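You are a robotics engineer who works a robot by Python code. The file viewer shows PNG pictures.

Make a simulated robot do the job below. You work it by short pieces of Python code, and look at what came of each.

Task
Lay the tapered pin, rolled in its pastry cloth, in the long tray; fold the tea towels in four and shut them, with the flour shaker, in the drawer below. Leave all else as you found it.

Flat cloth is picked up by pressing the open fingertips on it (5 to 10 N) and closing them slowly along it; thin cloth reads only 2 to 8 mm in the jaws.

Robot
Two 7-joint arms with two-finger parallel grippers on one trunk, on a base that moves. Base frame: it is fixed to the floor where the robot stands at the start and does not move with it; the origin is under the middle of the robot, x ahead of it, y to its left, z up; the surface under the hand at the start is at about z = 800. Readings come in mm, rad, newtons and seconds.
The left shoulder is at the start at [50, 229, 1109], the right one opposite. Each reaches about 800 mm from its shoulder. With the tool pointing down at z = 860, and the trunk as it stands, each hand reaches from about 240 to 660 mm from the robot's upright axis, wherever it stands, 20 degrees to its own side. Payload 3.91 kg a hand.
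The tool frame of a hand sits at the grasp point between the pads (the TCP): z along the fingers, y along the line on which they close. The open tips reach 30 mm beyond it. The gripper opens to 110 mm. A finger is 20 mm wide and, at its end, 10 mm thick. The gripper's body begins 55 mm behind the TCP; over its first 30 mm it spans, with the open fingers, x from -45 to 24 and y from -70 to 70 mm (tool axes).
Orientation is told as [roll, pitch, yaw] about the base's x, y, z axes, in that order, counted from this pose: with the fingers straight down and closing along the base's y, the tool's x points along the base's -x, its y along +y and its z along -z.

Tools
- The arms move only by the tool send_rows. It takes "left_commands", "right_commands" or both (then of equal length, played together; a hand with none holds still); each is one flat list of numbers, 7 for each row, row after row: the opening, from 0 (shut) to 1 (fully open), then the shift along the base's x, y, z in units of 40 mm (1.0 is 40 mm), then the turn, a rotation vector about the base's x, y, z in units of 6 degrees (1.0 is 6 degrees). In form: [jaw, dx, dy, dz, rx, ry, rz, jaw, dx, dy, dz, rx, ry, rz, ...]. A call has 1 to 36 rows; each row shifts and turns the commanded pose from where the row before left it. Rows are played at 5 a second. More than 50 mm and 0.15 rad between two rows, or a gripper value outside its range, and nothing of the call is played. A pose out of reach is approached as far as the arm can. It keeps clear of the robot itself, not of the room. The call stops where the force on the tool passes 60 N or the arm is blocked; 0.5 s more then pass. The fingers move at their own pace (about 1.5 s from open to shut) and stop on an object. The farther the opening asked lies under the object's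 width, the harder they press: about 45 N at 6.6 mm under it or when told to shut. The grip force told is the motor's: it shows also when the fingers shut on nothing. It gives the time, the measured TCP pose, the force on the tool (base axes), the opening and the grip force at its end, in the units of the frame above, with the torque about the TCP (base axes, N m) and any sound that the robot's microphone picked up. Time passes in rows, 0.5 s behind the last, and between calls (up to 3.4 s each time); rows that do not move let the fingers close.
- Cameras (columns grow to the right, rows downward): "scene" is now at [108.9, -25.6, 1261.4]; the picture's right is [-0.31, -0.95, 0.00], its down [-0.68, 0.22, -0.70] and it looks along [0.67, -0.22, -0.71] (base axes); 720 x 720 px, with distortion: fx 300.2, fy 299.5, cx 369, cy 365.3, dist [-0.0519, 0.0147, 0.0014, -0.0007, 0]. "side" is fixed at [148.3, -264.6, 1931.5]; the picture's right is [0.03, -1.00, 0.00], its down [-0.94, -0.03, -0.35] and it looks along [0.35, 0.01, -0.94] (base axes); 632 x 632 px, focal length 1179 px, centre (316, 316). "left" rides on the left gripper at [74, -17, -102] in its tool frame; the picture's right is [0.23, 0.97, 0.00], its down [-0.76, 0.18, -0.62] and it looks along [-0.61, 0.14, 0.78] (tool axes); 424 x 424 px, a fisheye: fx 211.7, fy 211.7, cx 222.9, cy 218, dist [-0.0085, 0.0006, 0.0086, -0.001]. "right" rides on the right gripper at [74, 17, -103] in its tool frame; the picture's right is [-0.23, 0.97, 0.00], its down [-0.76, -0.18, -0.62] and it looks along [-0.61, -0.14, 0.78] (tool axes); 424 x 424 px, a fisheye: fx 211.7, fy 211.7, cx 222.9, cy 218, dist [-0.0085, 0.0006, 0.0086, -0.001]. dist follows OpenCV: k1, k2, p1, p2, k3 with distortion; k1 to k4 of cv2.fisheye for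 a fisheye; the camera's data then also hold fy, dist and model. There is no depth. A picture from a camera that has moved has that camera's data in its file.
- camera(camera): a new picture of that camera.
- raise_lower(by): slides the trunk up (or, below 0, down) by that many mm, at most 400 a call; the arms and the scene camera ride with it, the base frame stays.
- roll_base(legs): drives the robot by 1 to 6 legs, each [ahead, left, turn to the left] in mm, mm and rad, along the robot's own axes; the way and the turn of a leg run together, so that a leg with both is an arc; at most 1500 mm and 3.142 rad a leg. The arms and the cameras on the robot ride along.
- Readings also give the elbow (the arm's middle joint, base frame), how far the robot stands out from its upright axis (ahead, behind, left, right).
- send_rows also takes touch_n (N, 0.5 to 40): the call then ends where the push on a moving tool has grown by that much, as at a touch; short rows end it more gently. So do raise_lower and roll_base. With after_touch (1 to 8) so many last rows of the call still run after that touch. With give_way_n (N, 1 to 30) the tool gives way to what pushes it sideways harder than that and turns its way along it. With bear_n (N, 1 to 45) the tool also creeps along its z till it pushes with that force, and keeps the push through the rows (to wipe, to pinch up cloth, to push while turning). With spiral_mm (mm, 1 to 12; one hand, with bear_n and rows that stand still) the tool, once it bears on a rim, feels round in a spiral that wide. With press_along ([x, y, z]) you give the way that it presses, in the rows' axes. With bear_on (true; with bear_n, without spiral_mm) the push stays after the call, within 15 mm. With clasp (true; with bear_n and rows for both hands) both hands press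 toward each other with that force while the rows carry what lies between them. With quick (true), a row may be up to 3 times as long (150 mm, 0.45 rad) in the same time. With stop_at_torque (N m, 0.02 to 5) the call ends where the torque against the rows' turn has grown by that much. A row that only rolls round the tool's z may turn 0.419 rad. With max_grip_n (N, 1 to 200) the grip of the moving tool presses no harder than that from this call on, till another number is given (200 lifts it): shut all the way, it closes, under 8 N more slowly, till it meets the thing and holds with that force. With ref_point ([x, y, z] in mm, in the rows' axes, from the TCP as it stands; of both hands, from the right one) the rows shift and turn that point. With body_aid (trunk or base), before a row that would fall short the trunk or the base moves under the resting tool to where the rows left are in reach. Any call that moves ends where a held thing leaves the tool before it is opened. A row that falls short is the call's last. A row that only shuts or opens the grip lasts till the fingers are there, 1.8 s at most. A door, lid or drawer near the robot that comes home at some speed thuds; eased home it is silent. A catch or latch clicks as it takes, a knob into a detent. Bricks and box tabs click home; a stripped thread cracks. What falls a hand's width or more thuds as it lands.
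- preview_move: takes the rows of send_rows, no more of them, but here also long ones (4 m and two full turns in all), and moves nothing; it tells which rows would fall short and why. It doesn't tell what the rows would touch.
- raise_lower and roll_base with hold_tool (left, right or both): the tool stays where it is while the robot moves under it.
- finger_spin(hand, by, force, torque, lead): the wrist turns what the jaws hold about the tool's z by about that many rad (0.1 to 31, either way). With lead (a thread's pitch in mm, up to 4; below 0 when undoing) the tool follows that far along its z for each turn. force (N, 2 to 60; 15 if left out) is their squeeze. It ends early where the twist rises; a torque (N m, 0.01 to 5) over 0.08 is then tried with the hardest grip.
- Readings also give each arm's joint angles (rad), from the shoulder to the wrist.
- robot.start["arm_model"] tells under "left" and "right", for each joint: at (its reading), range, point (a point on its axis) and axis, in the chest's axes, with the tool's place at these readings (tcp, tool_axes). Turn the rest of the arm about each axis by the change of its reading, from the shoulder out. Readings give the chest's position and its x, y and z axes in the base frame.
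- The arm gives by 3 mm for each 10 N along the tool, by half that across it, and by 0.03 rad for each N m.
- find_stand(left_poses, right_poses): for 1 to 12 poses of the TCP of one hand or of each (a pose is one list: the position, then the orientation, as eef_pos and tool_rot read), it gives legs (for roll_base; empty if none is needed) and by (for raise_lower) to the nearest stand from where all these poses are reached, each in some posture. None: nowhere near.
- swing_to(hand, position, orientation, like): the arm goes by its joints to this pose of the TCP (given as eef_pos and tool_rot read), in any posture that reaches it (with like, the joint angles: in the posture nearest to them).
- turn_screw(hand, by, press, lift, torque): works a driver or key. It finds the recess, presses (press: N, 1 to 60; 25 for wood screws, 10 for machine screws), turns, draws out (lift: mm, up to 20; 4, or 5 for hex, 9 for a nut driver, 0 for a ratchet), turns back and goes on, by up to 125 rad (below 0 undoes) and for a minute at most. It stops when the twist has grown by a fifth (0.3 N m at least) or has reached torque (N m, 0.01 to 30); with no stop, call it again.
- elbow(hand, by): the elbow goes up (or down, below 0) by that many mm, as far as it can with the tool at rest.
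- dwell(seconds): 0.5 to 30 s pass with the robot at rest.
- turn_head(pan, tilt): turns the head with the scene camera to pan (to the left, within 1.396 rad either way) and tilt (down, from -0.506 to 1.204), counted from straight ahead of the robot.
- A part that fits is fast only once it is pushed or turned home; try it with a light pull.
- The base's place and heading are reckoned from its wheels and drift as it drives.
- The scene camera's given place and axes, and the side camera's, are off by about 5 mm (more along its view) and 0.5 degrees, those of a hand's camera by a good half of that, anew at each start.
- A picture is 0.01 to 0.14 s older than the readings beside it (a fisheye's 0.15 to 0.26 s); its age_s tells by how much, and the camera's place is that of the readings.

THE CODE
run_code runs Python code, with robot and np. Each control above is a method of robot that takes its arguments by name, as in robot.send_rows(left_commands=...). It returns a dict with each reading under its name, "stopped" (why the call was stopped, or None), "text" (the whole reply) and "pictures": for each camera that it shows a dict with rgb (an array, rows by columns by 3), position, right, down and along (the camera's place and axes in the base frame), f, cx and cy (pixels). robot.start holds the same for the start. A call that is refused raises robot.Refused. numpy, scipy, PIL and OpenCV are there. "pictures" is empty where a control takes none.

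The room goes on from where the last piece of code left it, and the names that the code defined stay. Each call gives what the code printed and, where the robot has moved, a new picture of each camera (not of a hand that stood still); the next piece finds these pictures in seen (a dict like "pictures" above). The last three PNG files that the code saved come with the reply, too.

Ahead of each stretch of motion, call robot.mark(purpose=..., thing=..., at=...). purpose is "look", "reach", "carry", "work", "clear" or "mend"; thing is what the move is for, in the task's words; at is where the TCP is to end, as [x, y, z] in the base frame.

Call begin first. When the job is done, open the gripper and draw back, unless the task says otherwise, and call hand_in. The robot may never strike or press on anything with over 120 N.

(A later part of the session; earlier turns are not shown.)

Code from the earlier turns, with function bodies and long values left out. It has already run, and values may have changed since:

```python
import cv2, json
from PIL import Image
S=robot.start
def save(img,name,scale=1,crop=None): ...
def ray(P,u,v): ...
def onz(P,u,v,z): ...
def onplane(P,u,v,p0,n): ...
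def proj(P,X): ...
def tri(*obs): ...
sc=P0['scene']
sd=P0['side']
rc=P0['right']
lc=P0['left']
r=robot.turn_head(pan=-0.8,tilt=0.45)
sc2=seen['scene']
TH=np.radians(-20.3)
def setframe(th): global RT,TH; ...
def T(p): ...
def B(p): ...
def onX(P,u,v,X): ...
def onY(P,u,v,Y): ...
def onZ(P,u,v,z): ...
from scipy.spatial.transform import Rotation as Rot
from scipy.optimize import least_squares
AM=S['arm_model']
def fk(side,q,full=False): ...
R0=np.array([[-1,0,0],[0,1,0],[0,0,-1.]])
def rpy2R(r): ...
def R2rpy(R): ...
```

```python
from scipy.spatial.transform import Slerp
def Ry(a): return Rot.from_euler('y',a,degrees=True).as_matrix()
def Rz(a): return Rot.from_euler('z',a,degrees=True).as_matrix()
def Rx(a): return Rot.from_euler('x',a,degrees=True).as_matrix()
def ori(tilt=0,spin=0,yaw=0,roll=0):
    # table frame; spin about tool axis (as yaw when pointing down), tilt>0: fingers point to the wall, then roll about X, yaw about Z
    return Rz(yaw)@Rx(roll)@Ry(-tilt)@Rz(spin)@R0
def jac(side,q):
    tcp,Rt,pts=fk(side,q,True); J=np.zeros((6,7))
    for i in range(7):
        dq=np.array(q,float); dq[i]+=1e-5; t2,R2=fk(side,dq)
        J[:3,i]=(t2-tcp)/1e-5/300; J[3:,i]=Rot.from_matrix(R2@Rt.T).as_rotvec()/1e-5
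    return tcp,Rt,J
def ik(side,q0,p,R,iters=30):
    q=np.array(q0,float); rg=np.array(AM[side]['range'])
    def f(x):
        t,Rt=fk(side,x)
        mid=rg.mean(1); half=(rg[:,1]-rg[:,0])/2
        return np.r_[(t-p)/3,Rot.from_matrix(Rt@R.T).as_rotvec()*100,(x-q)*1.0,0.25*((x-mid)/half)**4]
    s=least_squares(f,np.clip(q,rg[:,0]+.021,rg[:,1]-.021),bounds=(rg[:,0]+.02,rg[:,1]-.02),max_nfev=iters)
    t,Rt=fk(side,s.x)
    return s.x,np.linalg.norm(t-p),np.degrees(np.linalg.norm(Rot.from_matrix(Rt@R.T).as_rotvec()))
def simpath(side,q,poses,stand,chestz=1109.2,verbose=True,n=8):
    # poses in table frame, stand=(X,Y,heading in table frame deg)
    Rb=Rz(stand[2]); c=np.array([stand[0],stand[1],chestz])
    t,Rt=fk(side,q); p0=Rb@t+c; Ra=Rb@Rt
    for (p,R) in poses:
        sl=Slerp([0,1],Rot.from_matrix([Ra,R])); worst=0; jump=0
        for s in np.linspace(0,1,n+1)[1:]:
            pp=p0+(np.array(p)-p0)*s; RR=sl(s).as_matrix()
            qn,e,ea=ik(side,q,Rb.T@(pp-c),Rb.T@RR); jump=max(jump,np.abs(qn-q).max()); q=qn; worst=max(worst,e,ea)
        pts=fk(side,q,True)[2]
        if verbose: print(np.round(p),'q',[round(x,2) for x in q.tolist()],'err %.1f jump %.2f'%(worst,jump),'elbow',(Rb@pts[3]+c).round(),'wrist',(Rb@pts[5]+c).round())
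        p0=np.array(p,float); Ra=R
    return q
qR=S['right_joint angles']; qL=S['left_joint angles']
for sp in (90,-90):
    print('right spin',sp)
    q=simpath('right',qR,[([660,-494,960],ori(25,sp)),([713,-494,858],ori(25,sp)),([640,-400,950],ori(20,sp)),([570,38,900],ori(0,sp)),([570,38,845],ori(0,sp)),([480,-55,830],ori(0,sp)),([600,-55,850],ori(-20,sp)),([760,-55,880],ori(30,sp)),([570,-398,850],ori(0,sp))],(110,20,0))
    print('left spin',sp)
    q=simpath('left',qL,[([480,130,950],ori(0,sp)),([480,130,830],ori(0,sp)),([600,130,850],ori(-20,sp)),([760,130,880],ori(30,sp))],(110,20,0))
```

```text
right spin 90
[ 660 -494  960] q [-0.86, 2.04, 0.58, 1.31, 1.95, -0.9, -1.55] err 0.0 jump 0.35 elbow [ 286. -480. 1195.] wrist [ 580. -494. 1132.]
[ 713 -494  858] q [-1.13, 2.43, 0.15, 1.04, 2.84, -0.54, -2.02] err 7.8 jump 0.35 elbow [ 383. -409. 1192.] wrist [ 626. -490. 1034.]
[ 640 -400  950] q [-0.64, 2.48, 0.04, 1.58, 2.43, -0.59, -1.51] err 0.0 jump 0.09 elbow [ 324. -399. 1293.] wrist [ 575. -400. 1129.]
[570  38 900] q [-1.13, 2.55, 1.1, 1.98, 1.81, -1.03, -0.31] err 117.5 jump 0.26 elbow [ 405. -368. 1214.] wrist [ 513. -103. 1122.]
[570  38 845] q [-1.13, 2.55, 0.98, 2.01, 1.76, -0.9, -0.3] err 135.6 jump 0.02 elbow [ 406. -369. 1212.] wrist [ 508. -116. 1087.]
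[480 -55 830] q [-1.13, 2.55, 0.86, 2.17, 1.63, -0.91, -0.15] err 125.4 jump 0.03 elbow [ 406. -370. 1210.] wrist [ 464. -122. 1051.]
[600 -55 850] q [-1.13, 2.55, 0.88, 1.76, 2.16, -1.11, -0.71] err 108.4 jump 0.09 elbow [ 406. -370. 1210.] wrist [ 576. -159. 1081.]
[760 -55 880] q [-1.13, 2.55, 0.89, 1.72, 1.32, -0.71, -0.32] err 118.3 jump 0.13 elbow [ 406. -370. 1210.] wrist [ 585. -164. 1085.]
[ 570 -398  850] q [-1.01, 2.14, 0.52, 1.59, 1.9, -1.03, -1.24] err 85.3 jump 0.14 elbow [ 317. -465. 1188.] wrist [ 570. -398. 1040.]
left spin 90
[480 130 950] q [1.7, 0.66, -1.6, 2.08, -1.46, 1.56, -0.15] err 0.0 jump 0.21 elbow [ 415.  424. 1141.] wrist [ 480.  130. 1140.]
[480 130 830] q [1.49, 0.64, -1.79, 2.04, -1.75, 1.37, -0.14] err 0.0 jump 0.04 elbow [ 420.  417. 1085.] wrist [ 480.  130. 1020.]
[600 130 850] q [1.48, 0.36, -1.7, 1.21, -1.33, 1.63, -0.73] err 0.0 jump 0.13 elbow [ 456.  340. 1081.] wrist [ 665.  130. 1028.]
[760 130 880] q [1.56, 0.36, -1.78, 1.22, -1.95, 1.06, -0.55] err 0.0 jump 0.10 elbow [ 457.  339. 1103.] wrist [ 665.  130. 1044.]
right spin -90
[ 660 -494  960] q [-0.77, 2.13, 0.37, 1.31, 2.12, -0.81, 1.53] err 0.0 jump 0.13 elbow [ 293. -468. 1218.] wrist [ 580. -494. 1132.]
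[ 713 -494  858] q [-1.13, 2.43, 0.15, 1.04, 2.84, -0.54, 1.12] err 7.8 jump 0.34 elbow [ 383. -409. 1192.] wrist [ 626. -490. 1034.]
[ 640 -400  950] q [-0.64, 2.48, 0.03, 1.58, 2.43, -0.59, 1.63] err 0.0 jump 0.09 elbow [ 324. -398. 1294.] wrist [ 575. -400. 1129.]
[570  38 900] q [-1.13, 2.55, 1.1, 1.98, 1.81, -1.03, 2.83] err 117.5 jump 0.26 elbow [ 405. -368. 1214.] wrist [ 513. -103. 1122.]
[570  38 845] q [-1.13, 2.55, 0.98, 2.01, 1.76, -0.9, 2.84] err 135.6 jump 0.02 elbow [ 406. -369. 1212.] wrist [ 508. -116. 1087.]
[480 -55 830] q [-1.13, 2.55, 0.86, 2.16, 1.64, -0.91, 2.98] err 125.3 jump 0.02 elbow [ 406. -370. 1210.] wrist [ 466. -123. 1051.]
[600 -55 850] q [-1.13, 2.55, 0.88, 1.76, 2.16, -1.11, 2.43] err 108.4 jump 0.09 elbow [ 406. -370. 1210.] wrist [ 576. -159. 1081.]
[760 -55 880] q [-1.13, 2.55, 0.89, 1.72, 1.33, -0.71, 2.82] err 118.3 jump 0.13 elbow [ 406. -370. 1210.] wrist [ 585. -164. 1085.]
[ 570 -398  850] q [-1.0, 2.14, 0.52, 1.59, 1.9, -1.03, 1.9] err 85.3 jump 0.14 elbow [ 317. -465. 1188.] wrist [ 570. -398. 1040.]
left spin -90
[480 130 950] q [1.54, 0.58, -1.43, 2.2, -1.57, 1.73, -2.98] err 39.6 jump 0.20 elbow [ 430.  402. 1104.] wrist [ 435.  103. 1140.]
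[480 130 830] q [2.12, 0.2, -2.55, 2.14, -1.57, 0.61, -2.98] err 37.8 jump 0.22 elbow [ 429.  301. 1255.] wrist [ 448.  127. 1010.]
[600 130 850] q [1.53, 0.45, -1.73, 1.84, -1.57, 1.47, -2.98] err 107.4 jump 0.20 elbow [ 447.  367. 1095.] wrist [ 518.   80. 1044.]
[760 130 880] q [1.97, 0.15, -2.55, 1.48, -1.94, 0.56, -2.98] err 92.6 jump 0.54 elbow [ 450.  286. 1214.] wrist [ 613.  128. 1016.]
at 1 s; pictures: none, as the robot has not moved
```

```python
qLn=np.array([1.6,0.7,-1.6,1.9,1.6,-1.5,0.0]); qRn=np.array([1.6,0.7,1.6,1.9,-1.6,1.5,0.0])
for s,q in (('left',qLn),('right',qRn)):
    t,Rt=fk(s,q); print(s,t,'x',Rt[:,0].round(2).tolist(),'z',Rt[:,2].round(2).tolist())
print('right')
q=simpath('right',qRn,[([480,-330,1000],ori(10,90)),([660,-494,960],ori(25,90)),([713,-494,858],ori(25,90)),([640,-400,950],ori(20,90)),([570,38,900],ori(0,90)),([570,38,845],ori(0,90)),([480,-55,830],ori(0,90)),([600,-55,850],ori(-20,90)),([760,-55,880],ori(30,90)),([570,-398,850],ori(0,90))],(110,20,0))
print('left')
q=simpath('left',qLn,[([480,260,950],ori(0,-90)),([480,130,830],ori(0,-90)),([600,130,850],ori(-20,-90)),([760,130,880],ori(30,-90))],(110,20,0))
print('left towel')
q=simpath('left',qLn,[([480,110,950],ori(0,-90)),([620,110,1000],ori(90,-90)),([690,110,1050],ori(130,-90)),([480,110,1150],ori(90,-90)),([450,110,1260],ori(60,-90)),([680,110,1020],ori(50,-90)),([480,110,830],ori(40,-90))],(0,0,0))
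def jpath(side,qa,qb):
    for s in np.linspace(0,1,9):
        t,Rt,pts=fk(side,np.array(qa)*(1-s)+np.array(qb)*s,True); c=np.array([0,0,1109.])
        print('  tip',(t+30*Rt[:,2]+c).round(),'elbow',(pts[3]+c).round())
qt,e,ea=ik('right',qRn,np.array([400,-400,1000-1109.]),ori(15,90),100); print(qt.round(2).tolist(),e,ea); jpath('right',qR,qt); qRt=qt
qt,e,ea=ik('left',qLn,np.array([370,240,960-1109.]),ori(0,-90),100); print(qt.round(2).tolist(),e,ea); jpath('left',qL,qt); qLt=qt
```

```text
left [ 429.   130.8 -187.6] x [-0.36, 0.93, -0.05] z [0.01, -0.05, -1.0]
right [  10.  -631.5  178.7] x [-0.85, -0.51, -0.12] z [-0.09, -0.08, 0.99]
right
[ 480 -330 1000] q [-0.5, 1.76, 0.69, 2.17, -1.44, 1.5, 2.28] err 60.2 jump 0.58 elbow [ 208. -511. 1165.] wrist [ 447. -330. 1187.]
[ 660 -494  960] q [-0.92, 2.01, 0.68, 1.31, -1.25, 0.94, 1.61] err 0.0 jump 0.14 elbow [ 284. -484. 1184.] wrist [ 580. -494. 1132.]
[ 713 -494  858] q [-1.13, 2.51, 0.02, 1.03, -0.04, 0.53, 0.97] err 6.5 jump 0.47 elbow [ 395. -393. 1197.] wrist [ 627. -491. 1033.]
[ 640 -400  950] q [-0.64, 2.55, -0.03, 1.58, -0.57, 0.55, 1.54] err 0.0 jump 0.09 elbow [ 330. -384. 1302.] wrist [ 575. -400. 1129.]
[570  38 900] q [-1.13, 2.55, 1.1, 1.98, -1.33, 1.03, 2.83] err 117.6 jump 0.31 elbow [ 405. -368. 1214.] wrist [ 513. -103. 1122.]
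[570  38 845] q [-1.13, 2.55, 0.98, 2.01, -1.38, 0.9, 2.84] err 135.6 jump 0.02 elbow [ 406. -369. 1212.] wrist [ 508. -116. 1087.]
[480 -55 830] q [-1.13, 2.55, 0.86, 2.16, -1.5, 0.91, 2.98] err 125.4 jump 0.02 elbow [ 406. -370. 1210.] wrist [ 466. -123. 1051.]
[600 -55 850] q [-1.13, 2.55, 0.88, 1.76, -0.98, 1.11, 2.43] err 108.5 jump 0.09 elbow [ 406. -370. 1210.] wrist [ 576. -159. 1081.]
[760 -55 880] q [-1.13, 2.55, 0.89, 1.72, -1.82, 0.71, 2.82] err 118.3 jump 0.13 elbow [ 406. -370. 1210.] wrist [ 585. -164. 1085.]
[ 570 -398  850] q [-1.0, 2.14, 0.51, 1.58, -1.23, 1.03, 1.9] err 85.3 jump 0.14 elbow [ 318. -465. 1189.] wrist [ 570. -398. 1040.]
left
[480 260 950] q [1.69, 1.09, -1.6, 2.17, 1.66, -1.6, -0.49] err 0.0 jump 0.07 elbow [ 320.  515. 1128.] wrist [ 480.  260. 1140.]
[480 130 830] q [1.46, 0.64, -1.75, 2.04, 1.38, -1.4, -0.15] err 0.0 jump 0.06 elbow [ 418.  419. 1076.] wrist [ 480.  130. 1020.]
[600 130 850] q [1.46, 0.36, -1.66, 1.21, 1.78, -1.65, -0.73] err 0.0 jump 0.13 elbow [ 455.  340. 1076.] wrist [ 665.  130. 1028.]
[760 130 880] q [1.54, 0.36, -1.74, 1.22, 1.16, -1.08, -0.56] err 0.0 jump 0.10 elbow [ 457.  341. 1096.] wrist [ 665.  130. 1044.]
left towel
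[480 110 950] q [1.67, 0.53, -1.61, 1.63, 1.66, -1.58, -0.47] err 0.0 jump 0.06 elbow [ 326.  368. 1136.] wrist [ 480.  110. 1140.]
[ 620  110 1000] q [1.49, 0.56, -1.82, 1.79, -0.22, -1.27, 0.29] err 0.0 jump 0.27 elbow [ 321.  378. 1083.] wrist [ 430.  110. 1000.]
[ 690  110 1050] q [1.38, 0.3, -1.87, 1.11, -0.96, -1.35, 0.79] err 0.0 jump 0.13 elbow [ 345.  302. 1045.] wrist [544. 110. 928.]
[ 480  110 1150] q [1.72, 0.69, -1.55, 2.35, 0.16, -1.67, -0.0] err 0.0 jump 0.26 elbow [ 299.  411. 1146.] wrist [ 290.  110. 1150.]
[ 450  110 1260] q [2.05, 0.6, -1.2, 2.01, 1.16, -1.78, -0.29] err 0.0 jump 0.15 elbow [ 283.  388. 1240.] wrist [ 286.  110. 1355.]
[ 680  110 1020] q [1.61, 0.43, -1.52, 1.36, 0.85, -1.15, -0.5] err 0.0 jump 0.15 elbow [ 340.  339. 1120.] wrist [ 535.  110. 1142.]
[480 110 830] q [1.28, 0.64, -1.7, 2.03, 0.51, -1.35, 0.0] err 0.0 jump 0.12 elbow [ 298.  399. 1032.] wrist [358. 110. 976.]
[0.53, 1.13, -0.03, 2.04, -1.85, 1.99, 2.04] 0.09933491293319778 0.022034191380843362
  tip [ 330. -353.  975.] elbow [  81. -517. 1221.]
  tip [ 463. -368. 1024.] elbow [  72. -527. 1193.]
  tip [ 533. -355. 1132.] elbow [  67. -534. 1163.]
  tip [ 524. -308. 1226.] elbow [  67. -538. 1133.]
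  tip [ 469. -247. 1248.] elbow [  72. -539. 1104.]
  tip [ 420. -208. 1190.] elbow [  81. -536. 1075.]
  tip [ 404. -224. 1090.] elbow [  95. -530. 1049.]
  tip [ 412. -299. 1005.] elbow [ 113. -521. 1025.]
  tip [ 408. -400.  971.] elbow [ 135. -509. 1005.]
[1.68, 1.09, -1.55, 2.16, 1.68, -1.64, -0.49] 0.026371887345072953 0.0036256820449534427
  tip [414. -24. 941.] elbow [ 357.  270. 1132.]
  tip [357. -85. 974.] elbow [ 351.  304. 1133.]
  tip [ 345. -128. 1056.] elbow [ 340.  337. 1133.]
  tip [ 395. -132. 1140.] elbow [ 326.  369. 1134.]
  tip [ 483.  -90. 1175.] elbow [ 309.  399. 1133.]
  tip [ 557.  -11. 1139.] elbow [ 289.  426. 1133.]
  tip [ 567.   83. 1054.] elbow [ 265.  452. 1131.]
  tip [496. 169. 967.] elbow [ 239.  475. 1130.]
  tip [370. 240. 930.] elbow [ 211.  494. 1127.]
at 1 s; pictures: none, as the robot has not moved
```

```python
import itertools
for sg in itertools.product([1,-1],repeat=3):
    q=np.array([1.6,0.7,1.6*sg[0],1.9,1.6*sg[1],1.5*sg[2],0.0]); t,Rt=fk('right',q); print(sg,t,'x',Rt[:,0].round(2).tolist(),'z',Rt[:,2].round(2).tolist())
```

```text
(1, 1, 1) [  28.3 -623.2 -199.6] x [-0.86, -0.51, 0.02] z [0.0, -0.04, -1.0]
(1, 1, -1) [   4.3 -622.2  178.7] x [0.85, 0.51, 0.12] z [-0.12, -0.03, 0.99]
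(1, -1, 1) [  10.  -631.5  178.7] x [-0.85, -0.51, -0.12] z [-0.09, -0.08, 0.99]
(1, -1, -1) [  22.5 -613.5 -199.7] x [0.86, 0.52, -0.02] z [-0.03, 0.01, -1.0]
(-1, 1, 1) [ 435.4 -126.5  191.2] x [0.36, 0.93, -0.09] z [0.04, 0.08, 1.0]
(-1, 1, -1) [ 429.  -130.9 -187.8] x [-0.36, -0.93, -0.05] z [0.01, 0.05, -1.0]
(-1, -1, 1) [ 439.2 -134.8 -187.5] x [0.36, 0.93, 0.05] z [0.06, 0.03, -1.0]
(-1, -1, -1) [ 425.  -122.4  191.1] x [-0.36, -0.93, 0.09] z [-0.01, 0.1, 1.0]
at 1 s; pictures: none, as the robot has not moved
```

```python
qRn=qLn.copy()
q=simpath('right',qRn,[([480,-330,1000],ori(10,90)),([660,-494,960],ori(25,90)),([713,-494,858],ori(25,90)),([640,-400,950],ori(20,90)),([570,38,900],ori(0,90)),([570,38,845],ori(0,90)),([480,-55,830],ori(0,90)),([600,-55,850],ori(-20,90)),([760,-55,880],ori(30,90)),([570,-398,850],ori(0,90))],(110,20,0))
qt,e,ea=ik('right',np.array([1.6,1.2,-1.6,1.6,1.3,-1.3,-1.]),np.array([520,-500,975-1109.]),ori(25,90),100); print(qt.round(2).tolist(),e,ea); jpath('right',qR,qt); qRt=qt
print(robot.find_stand(right_poses=[list(B([713,-494,858]))+list(R2rpy(RT@ori(25,90))),list(B([570,38,845]))+list(R2rpy(RT@ori(0,90)))]))
```

```text
[ 480 -330 1000] q [1.78, 1.44, -1.52, 2.17, 1.63, -1.65, -0.84] err 0.0 jump 0.14 elbow [ 218. -514. 1123.] wrist [ 447. -330. 1187.]
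[ 660 -494  960] q [1.62, 1.24, -1.57, 1.31, 1.54, -1.19, -1.49] err 0.0 jump 0.14 elbow [ 280. -496. 1115.] wrist [ 580. -494. 1132.]
[ 713 -494  858] q [1.41, 1.02, -1.58, 0.98, 1.6, -0.97, -1.62] err 0.0 jump 0.06 elbow [ 338. -462. 1080.] wrist [ 633. -494. 1030.]
[ 640 -400  950] q [1.61, 1.21, -1.56, 1.58, 1.45, -1.29, -1.18] err 0.0 jump 0.10 elbow [ 289. -492. 1115.] wrist [ 575. -400. 1129.]
[570  38 900] q [1.55, 0.18, -1.61, 1.47, 1.56, -1.53, -0.28] err 0.0 jump 0.17 elbow [ 469. -245. 1103.] wrist [ 570.   38. 1090.]
[570  38 845] q [1.48, 0.17, -1.69, 1.44, 1.5, -1.43, -0.28] err 0.0 jump 0.01 elbow [ 467. -241. 1079.] wrist [ 570.   38. 1035.]
[480 -55 830] q [1.47, 0.52, -1.76, 1.99, 1.39, -1.39, -0.08] err 0.0 jump 0.08 elbow [ 437. -347. 1078.] wrist [ 480.  -55. 1020.]
[600 -55 850] q [1.46, 0.27, -1.66, 1.15, 1.79, -1.64, -0.69] err 0.0 jump 0.14 elbow [ 462. -272. 1075.] wrist [ 665.  -55. 1029.]
[760 -55 880] q [1.55, 0.27, -1.76, 1.16, 1.17, -1.08, -0.52] err 0.0 jump 0.10 elbow [ 464. -272. 1099.] wrist [ 665.  -55. 1045.]
[ 570 -398  850] q [1.56, 1.2, -1.78, 1.59, 1.57, -1.36, -1.18] err 0.0 jump 0.15 elbow [ 291. -491. 1104.] wrist [ 570. -398. 1040.]
[1.63, 1.33, -1.52, 1.49, 1.51, -1.25, -1.41] 0.018816267319563356 0.004917764890576122
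  tip [ 330. -353.  975.] elbow [  81. -517. 1221.]
  tip [ 352. -389.  976.] elbow [  60. -526. 1199.]
  tip [ 371. -420.  971.] elbow [  49. -533. 1174.]
  tip [ 392. -445.  961.] elbow [  48. -537. 1148.]
  tip [ 415. -461.  949.] elbow [  56. -539. 1126.]
  tip [ 442. -472.  938.] elbow [  73. -539. 1109.]
  tip [ 471. -479.  932.] elbow [  95. -536. 1101.]
  tip [ 502. -487.  934.] elbow [ 119. -532. 1103.]
  tip [ 533. -500.  948.] elbow [ 142. -526. 1115.]
{'stopped': None, 'text': 'legs: [[75.0, -75.0, 0.0]]\nby: -100.0', 'legs': [[75.0, -75.0, 0.0]], 'by': -100.0, 'pictures': {}}
at 1 s; pictures: scene, side
```

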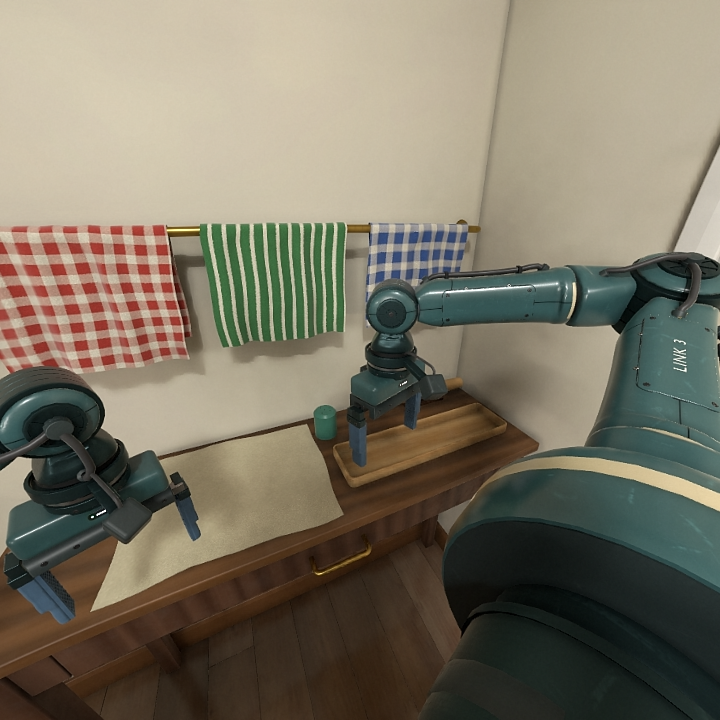

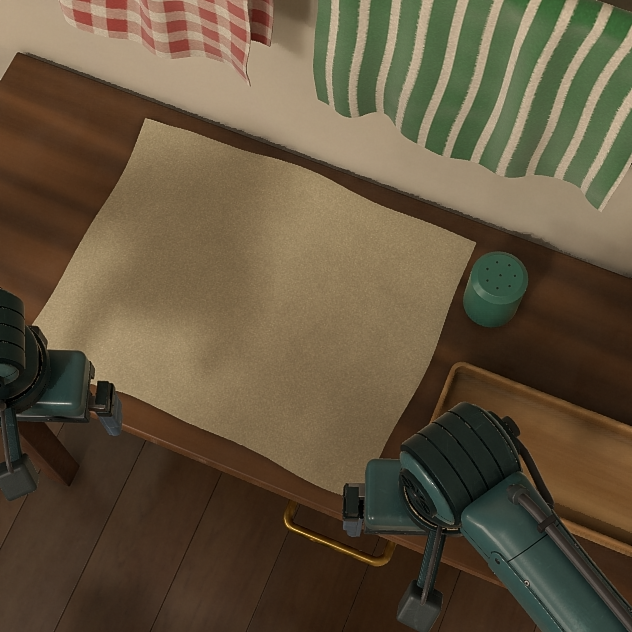

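```python
last={}
def show(r,keys=('left','right')):
    last.update({k:v for k,v in r.items() if k not in('pictures',)})
    print('t',r.get('time'),'stopped:',r.get('stopped'))
    for s in keys:
        if s+'_eef_pos' not in r: continue
        p=T(r[s+'_eef_pos']); R=RT.T@rpy2R(r[s+'_tool_rot'])
        print(s,'tcp',p,'tip',p+30*R[:,2],'z',R[:,2].round(2).tolist(),'F',T(r[s+'_ft_force']),'gap',r[s+'_finger_gap'],'grip',r[s+'_finger_force'],'q',[round(x,2) for x in r[s+'_joint angles']],'elb',T(r[s+'_elbow']).round())
    known=('time','left_','right_','trunk','robot x','stands','chest','head','at ')
    for l in r['text'].split('\n'):
        if not l.startswith(known): print('  >>',l)
    return r
def stand():
    x,y,h=last['robot x, y, heading']; p=T([x,y,0]); return (p[0],p[1],np.degrees(h-TH))
def drive(X,Y,hd=0,**kw):
    x,y,h=last['robot x, y, heading']; tg=B([X,Y,0]); d=Rz(-np.degrees(h))@(tg-np.array([x,y,0])); th=TH+np.radians(hd)-h
    V=np.eye(2) if abs(th)<1e-4 else np.array([[np.sin(th)/th,-(1-np.cos(th))/th],[(1-np.cos(th))/th,np.sin(th)/th]])
    v=np.linalg.solve(V,d[:2])
    return robot.roll_base(legs=[[float(v[0]),float(v[1]),float(th)]],**kw)
def mark(purpose,thing,p): robot.mark(purpose=purpose,thing=thing,at=[float(x) for x in B(p)])
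robot.mark(purpose="reach",thing="pastry cloth",at=[370,240,960])
r=show(robot.swing_to(hand='left',position=[370,240,960],orientation=R2rpy(ori(0,-90)).tolist(),like=qLt.tolist()))
mark("reach","tapered pin",[440,-332,1004])
r=show(drive(110,20)); print(stand(),r['stands out'],r['chest position'])
```

```text
t 6.2 stopped: None
left tcp [263.8 353.4 960. ] tip [263.9 353.4 930. ] z [0.0, -0.0, -1.0] F [ 0.3 -0.2  0. ] gap 109.9 grip 0.1 q [1.64, 1.09, -1.51, 2.16, 1.66, -1.65, -0.49] elb [  27.  536. 1123.]
right tcp [ 432.1 -215.8 1004.5] tip [ 432.1 -215.9  974.5] z [-0.0, -0.0, -1.0] F [-0.3  0.1  0.2] gap 109.9 grip 0.1 q [-0.1, 1.94, 0.22, 2.18, 1.93, -1.45, 0.65] elb [ 255. -457. 1224.]
t 8.1 stopped: None
left tcp [475.3 262.8 959.6] tip [475.4 262.8 929.6] z [0.0, 0.0, -1.0] F [ 0.1 -0.4  0.2] gap 109.9 grip 0.0 q [1.64, 1.09, -1.51, 2.16, 1.66, -1.65, -0.49] elb [ 315.  515. 1123.]
right tcp [ 439.4 -330.  1004.6] tip [ 439.3 -330.1  974.6] z [-0.0, -0.0, -1.0] F [ 0.  -0.1  0.1] gap 109.9 grip 0.0 q [-0.1, 1.94, 0.22, 2.18, 1.93, -1.45, 0.65] elb [ 191. -497. 1224.]
(np.float64(108.87047477888179), np.float64(20.440638968018245), np.float64(0.361068729447353)) [440.0, 300.0, 560.0, 590.0] [107.0, -17.8, 1111.1]
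at 8 s; pictures: scene, right, left, side
```

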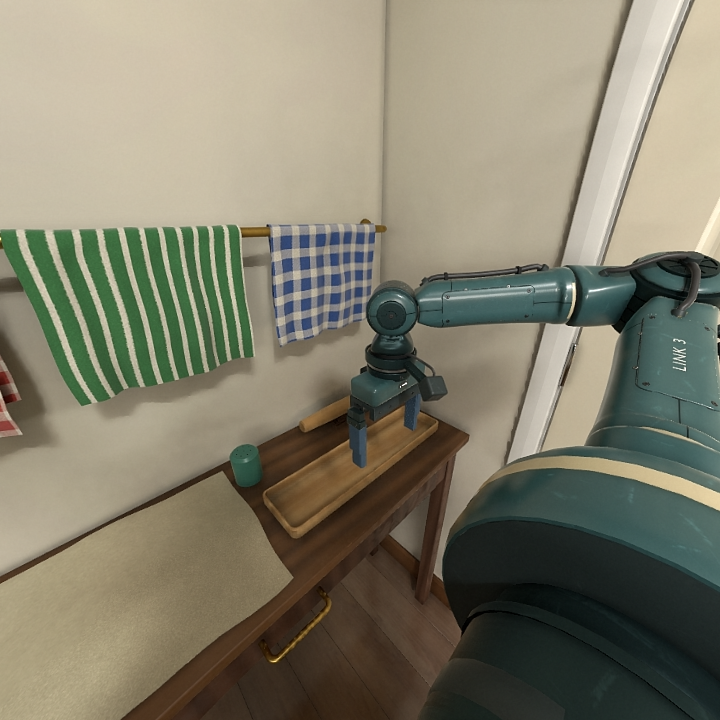

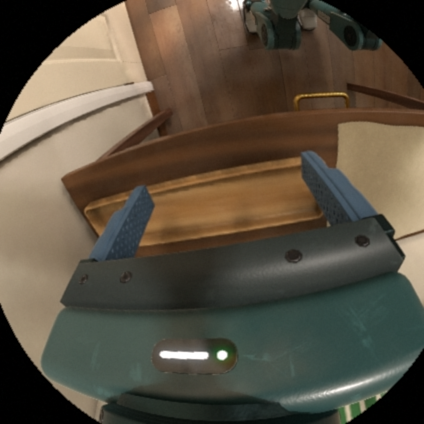

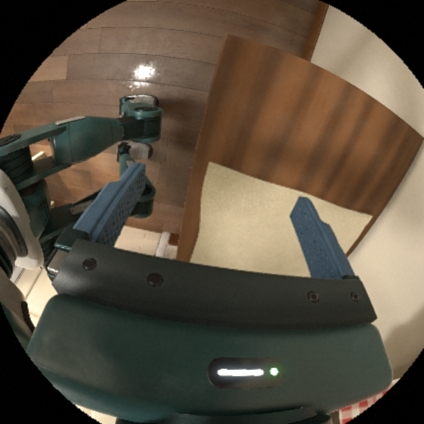

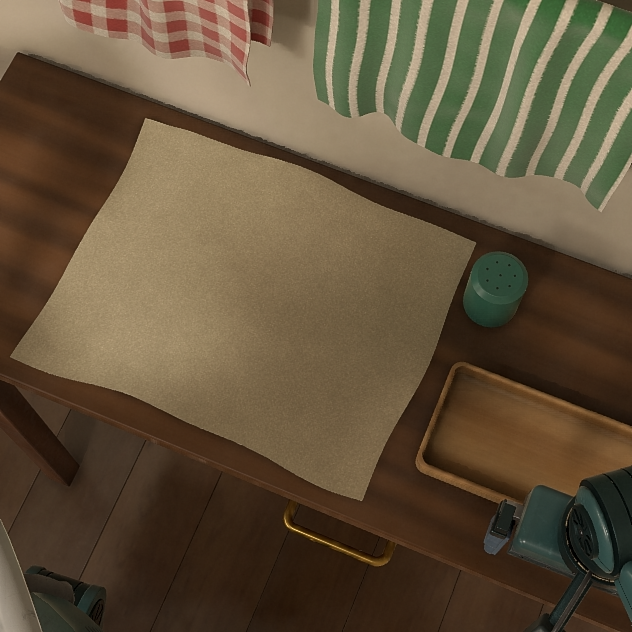

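```python
sc3=seen['scene']; sd3=seen['side']; lc3=seen['left']; rc3=seen['right']
print('pin left end',[onX(sc3,302,428,X) for X in (710,720,730)])
print('cloth',[onZ(sd3,*p,801) for p in [(146,119),(476,242),(362,501),(11,356)]])
print('cloth by left cam',onZ(lc3,210,162,801),onZ(lc3,373,216,801),'table corner',onZ(lc3,227,35,800))
print('cloth by scene',onZ(sc3,223,471,801),onZ(sc3,293,578,801), 'right cam',onZ(rc3,338,123,801))
print('blue',onX(sc3,280,346,705),onX(sc3,367,318,705))
def swing(side,p,R,like):
    return robot.swing_to(hand=side,position=B(p).tolist(),orientation=R2rpy(RT@R).tolist(),like=list(map(float,like)))
mark("reach","tapered pin",[655,-494,955])
qt,e,ea=ik('right',qRt,np.array([655-109,-494-20,955-1111.]),ori(25,90),100)
r=show(swing('right',[655,-494,955],ori(25,90),qt),('right',))
```

```text
pin left end [array([ 710. , -338. ,  858.3]), array([ 720. , -343.7,  849.7]), array([ 730. , -349.4,  841.1])]
cloth [array([765.3, 222.6, 801. ]), array([ 763.2, -160.1,  801. ]), array([ 463. , -149.7,  801. ]), array([466.2, 232.8, 801. ])]
cloth by left cam [467.6 222.3 801. ] [783.7 204.6 801. ] table corner [450.4 387.5 800. ]
cloth by scene [ 771.2 -165.2  801. ] [ 471.6 -152.3  801. ] right cam [ 457.2 -151.2  801. ]
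blue [ 705.  -308.9 1074.6] [ 705.  -548.1 1079. ]
t 11.7 stopped: None
right tcp [ 655.2 -494.3  955.5] tip [ 667.8 -494.3  928.3] z [0.42, -0.0, -0.91] F [ 0.1 -0.1  0.2] gap 109.9 grip 0.1 q [1.53, 1.26, -1.46, 1.33, 1.51, -1.2, -1.49] elb [ 275. -496. 1109.]
at 12 s; pictures: scene, right, side
```

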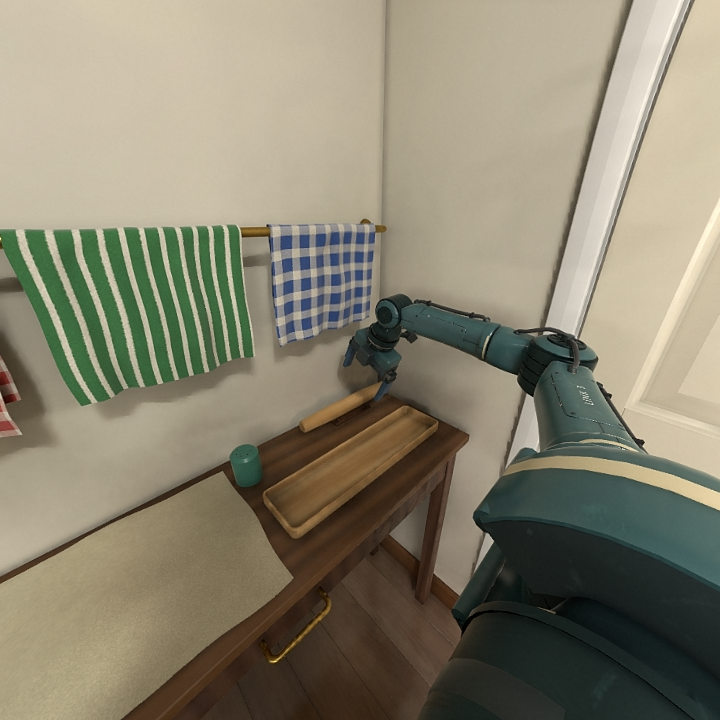

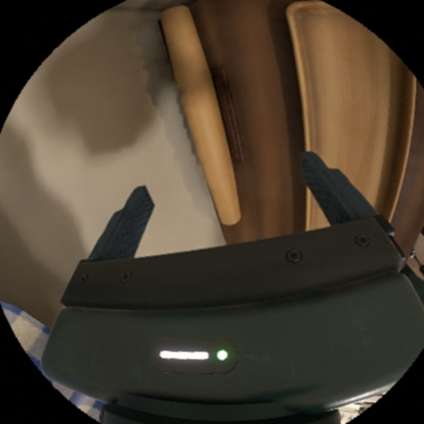

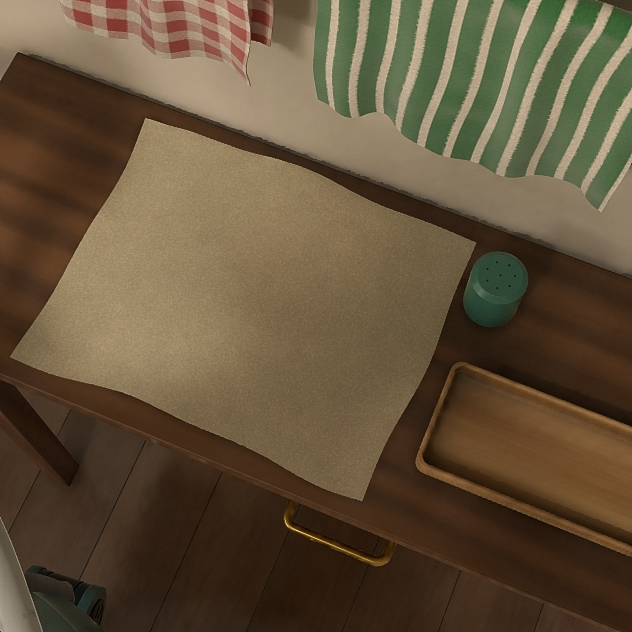

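```python
sc4=seen['scene']; rc4=seen['right']
def bright(img,g=0.7): return (255*(img/255.)**g).astype(np.uint8)
save(bright(rc4['rgb']),'a.png',4,(130,0,330,260))
save(bright(sc4['rgb']),'b.png',7,(280,350,450,470))
def ortho(P,z,X0,X1,Y0,Y1,s=2,grid=50,g=1.0):
    Xs=np.arange(X1,X0,-1/s); Ys=np.arange(Y1,Y0,-1/s)
    YY,XX=np.meshgrid(Ys,Xs); pts=B(np.stack([XX.ravel(),YY.ravel(),np.full(XX.size,z)],1))
    uv=proj(P,pts).astype(np.float32)
    im=cv2.remap(bright(P['rgb'],g),uv[:,0].reshape(XX.shape),uv[:,1].reshape(XX.shape),cv2.INTER_CUBIC)
    if grid:
        ov=im.copy()
        for X in range(int(np.ceil(X0/grid))*grid,X1,grid):
            v=int((X1-X)*s); cv2.line(ov,(0,v),(im.shape[1],v),(0,255,255),1); cv2.putText(im,str(X),(2,v-2),0,0.45,(255,255,0),1); cv2.putText(ov,str(X),(2,v-2),0,0.45,(255,255,0),1)
        for Y in range(int(np.ceil(Y0/grid))*grid,Y1,grid):
            u=int((Y1-Y)*s); cv2.line(ov,(u,0),(u,im.shape[0]),(0,255,255),1); cv2.putText(im,str(Y),(u+2,12),0,0.45,(255,255,0),1); cv2.putText(ov,str(Y),(u+2,12),0,0.45,(255,255,0),1)
        im=cv2.addWeighted(im,0.65,ov,0.35,0)
    return im
Image.fromarray(np.vstack([ortho(rc4,838,620,810,-700,-280,2.5,g=0.7),ortho(sc4,838,620,810,-700,-280,2.5,g=0.7)])).save('c.png')
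```

```text
at 12 s; pictures: a.png, b.png, c.png
```

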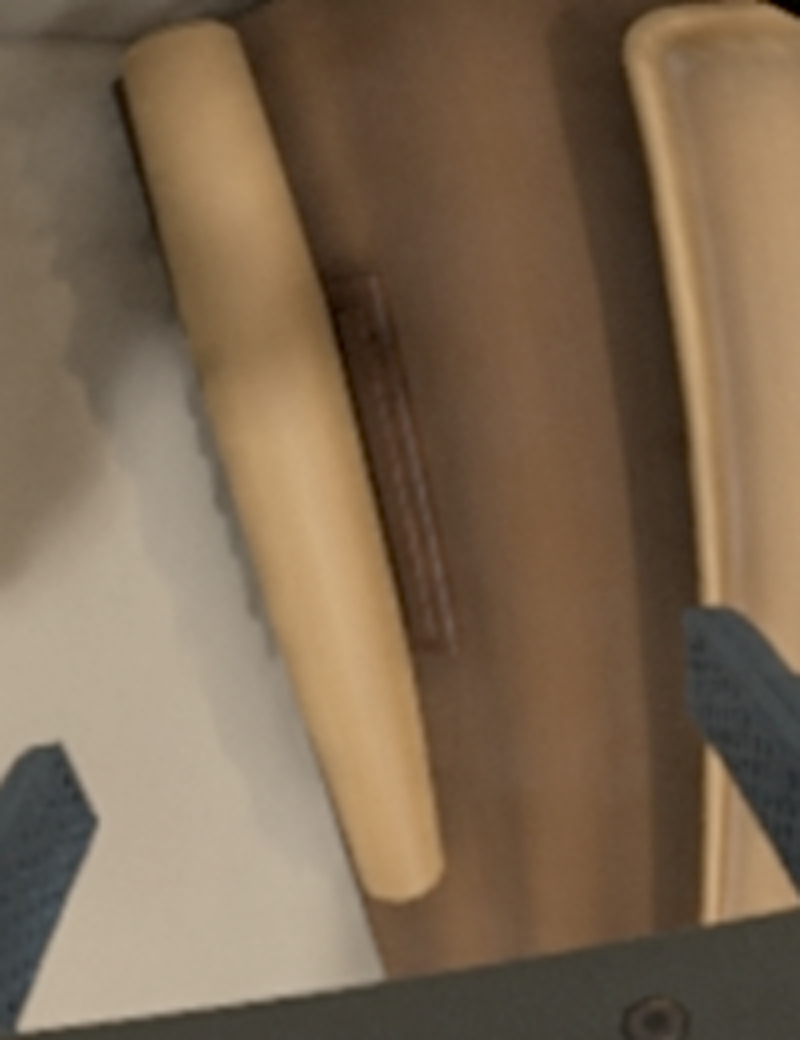

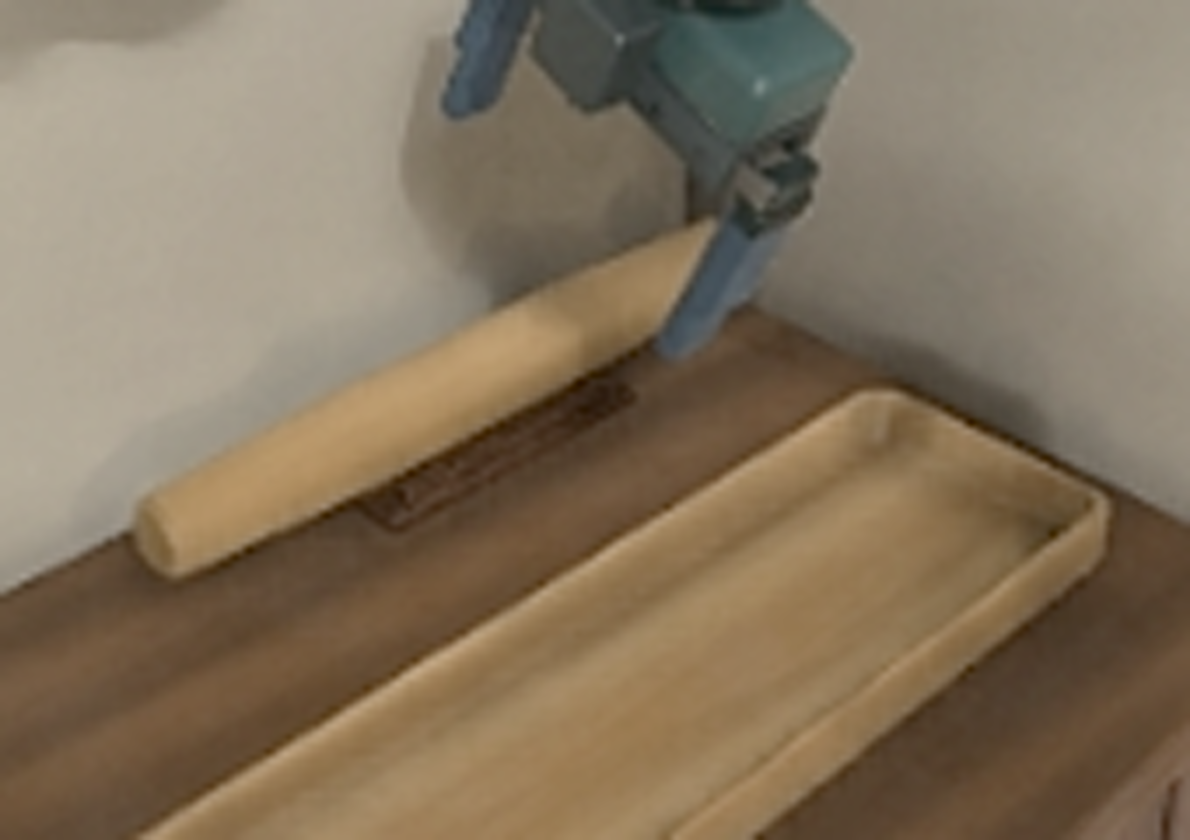

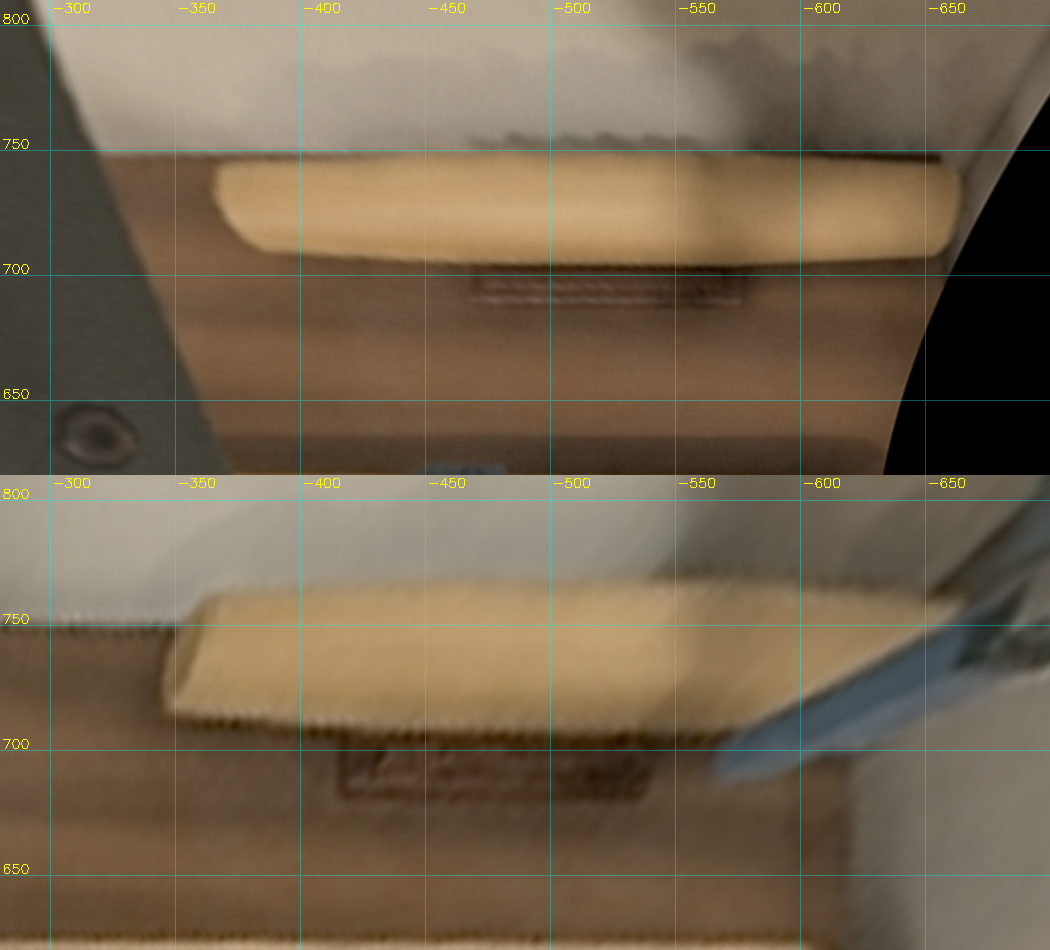

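```python
def toolpose(r,s): return np.array(r[s+'_eef_pos']),rpy2R(r[s+'_tool_rot'])
def overlay(P,polys,scale=3,crop=None,g=0.7):
    im=cv2.resize(bright(P['rgb'],g),None,fx=scale,fy=scale,interpolation=cv2.INTER_CUBIC)
    for pl,col in polys:
        pl=np.array(pl,float); pts=np.vstack([np.linspace(pl[i],pl[i+1],20) for i in range(len(pl)-1)])
        uv=(proj(P,pts)+0.5)*scale-0.5
        cv2.polylines(im,[np.round(uv).astype(np.int32)],False,col,1)
    if crop: x0,y0,x1,y1=[int(c*scale) for c in crop]; im=im[y0:y1,x0:x1]
    return im
def fingerpolys(r,s):
    p,R=toolpose(r,s); g=r[s+'_finger_gap']/2; out=[]
    for sg in (1,-1):
        a=[(10,sg*g,30),(-10,sg*g,30),(-10,sg*(g+10),30),(10,sg*(g+10),30),(10,sg*g,30),(10,sg*g,-30),(-10,sg*g,-30),(-10,sg*g,30)]
        out.append(([p+R@np.array(x) for x in a],(255,255,0)))
    return out
tablepoly=(B([(445,392,800),(789,392,800),(789,-660,800),(445,-660,800),(445,392,800)]),(0,255,255))
clothpoly=(B([(765.3,222.6,801),(763.2,-160.1,801),(463,-149.7,801),(466.2,232.8,801),(765.3,222.6,801)]),(255,0,0))
traypoly=(B([(625,-182,825),(625,-615,825),(513,-615,825),(513,-182,825),(625,-182,825)]),(255,0,255))
Image.fromarray(overlay(rc4,fingerpolys(last,'right')+[tablepoly,traypoly],3,(0,0,424,300))).save('a.png')
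Image.fromarray(overlay(lc3,fingerpolys(last,'left')+[tablepoly,clothpoly],3,(0,0,424,300))).save('b.png')
Image.fromarray(overlay(sc4,fingerpolys(last,'right')+[tablepoly,clothpoly,traypoly],3,(100,330,500,720))).save('c.png')
print(T(rc4['position']),T(sc4['position']),T(lc3['position']))
```

```text
[ 596.7 -567.9 1041.8] [ 203.2  -47.2 1294.1] [ 457.7  336.6 1062.5]
at 12 s; pictures: a.png, b.png, c.png
```

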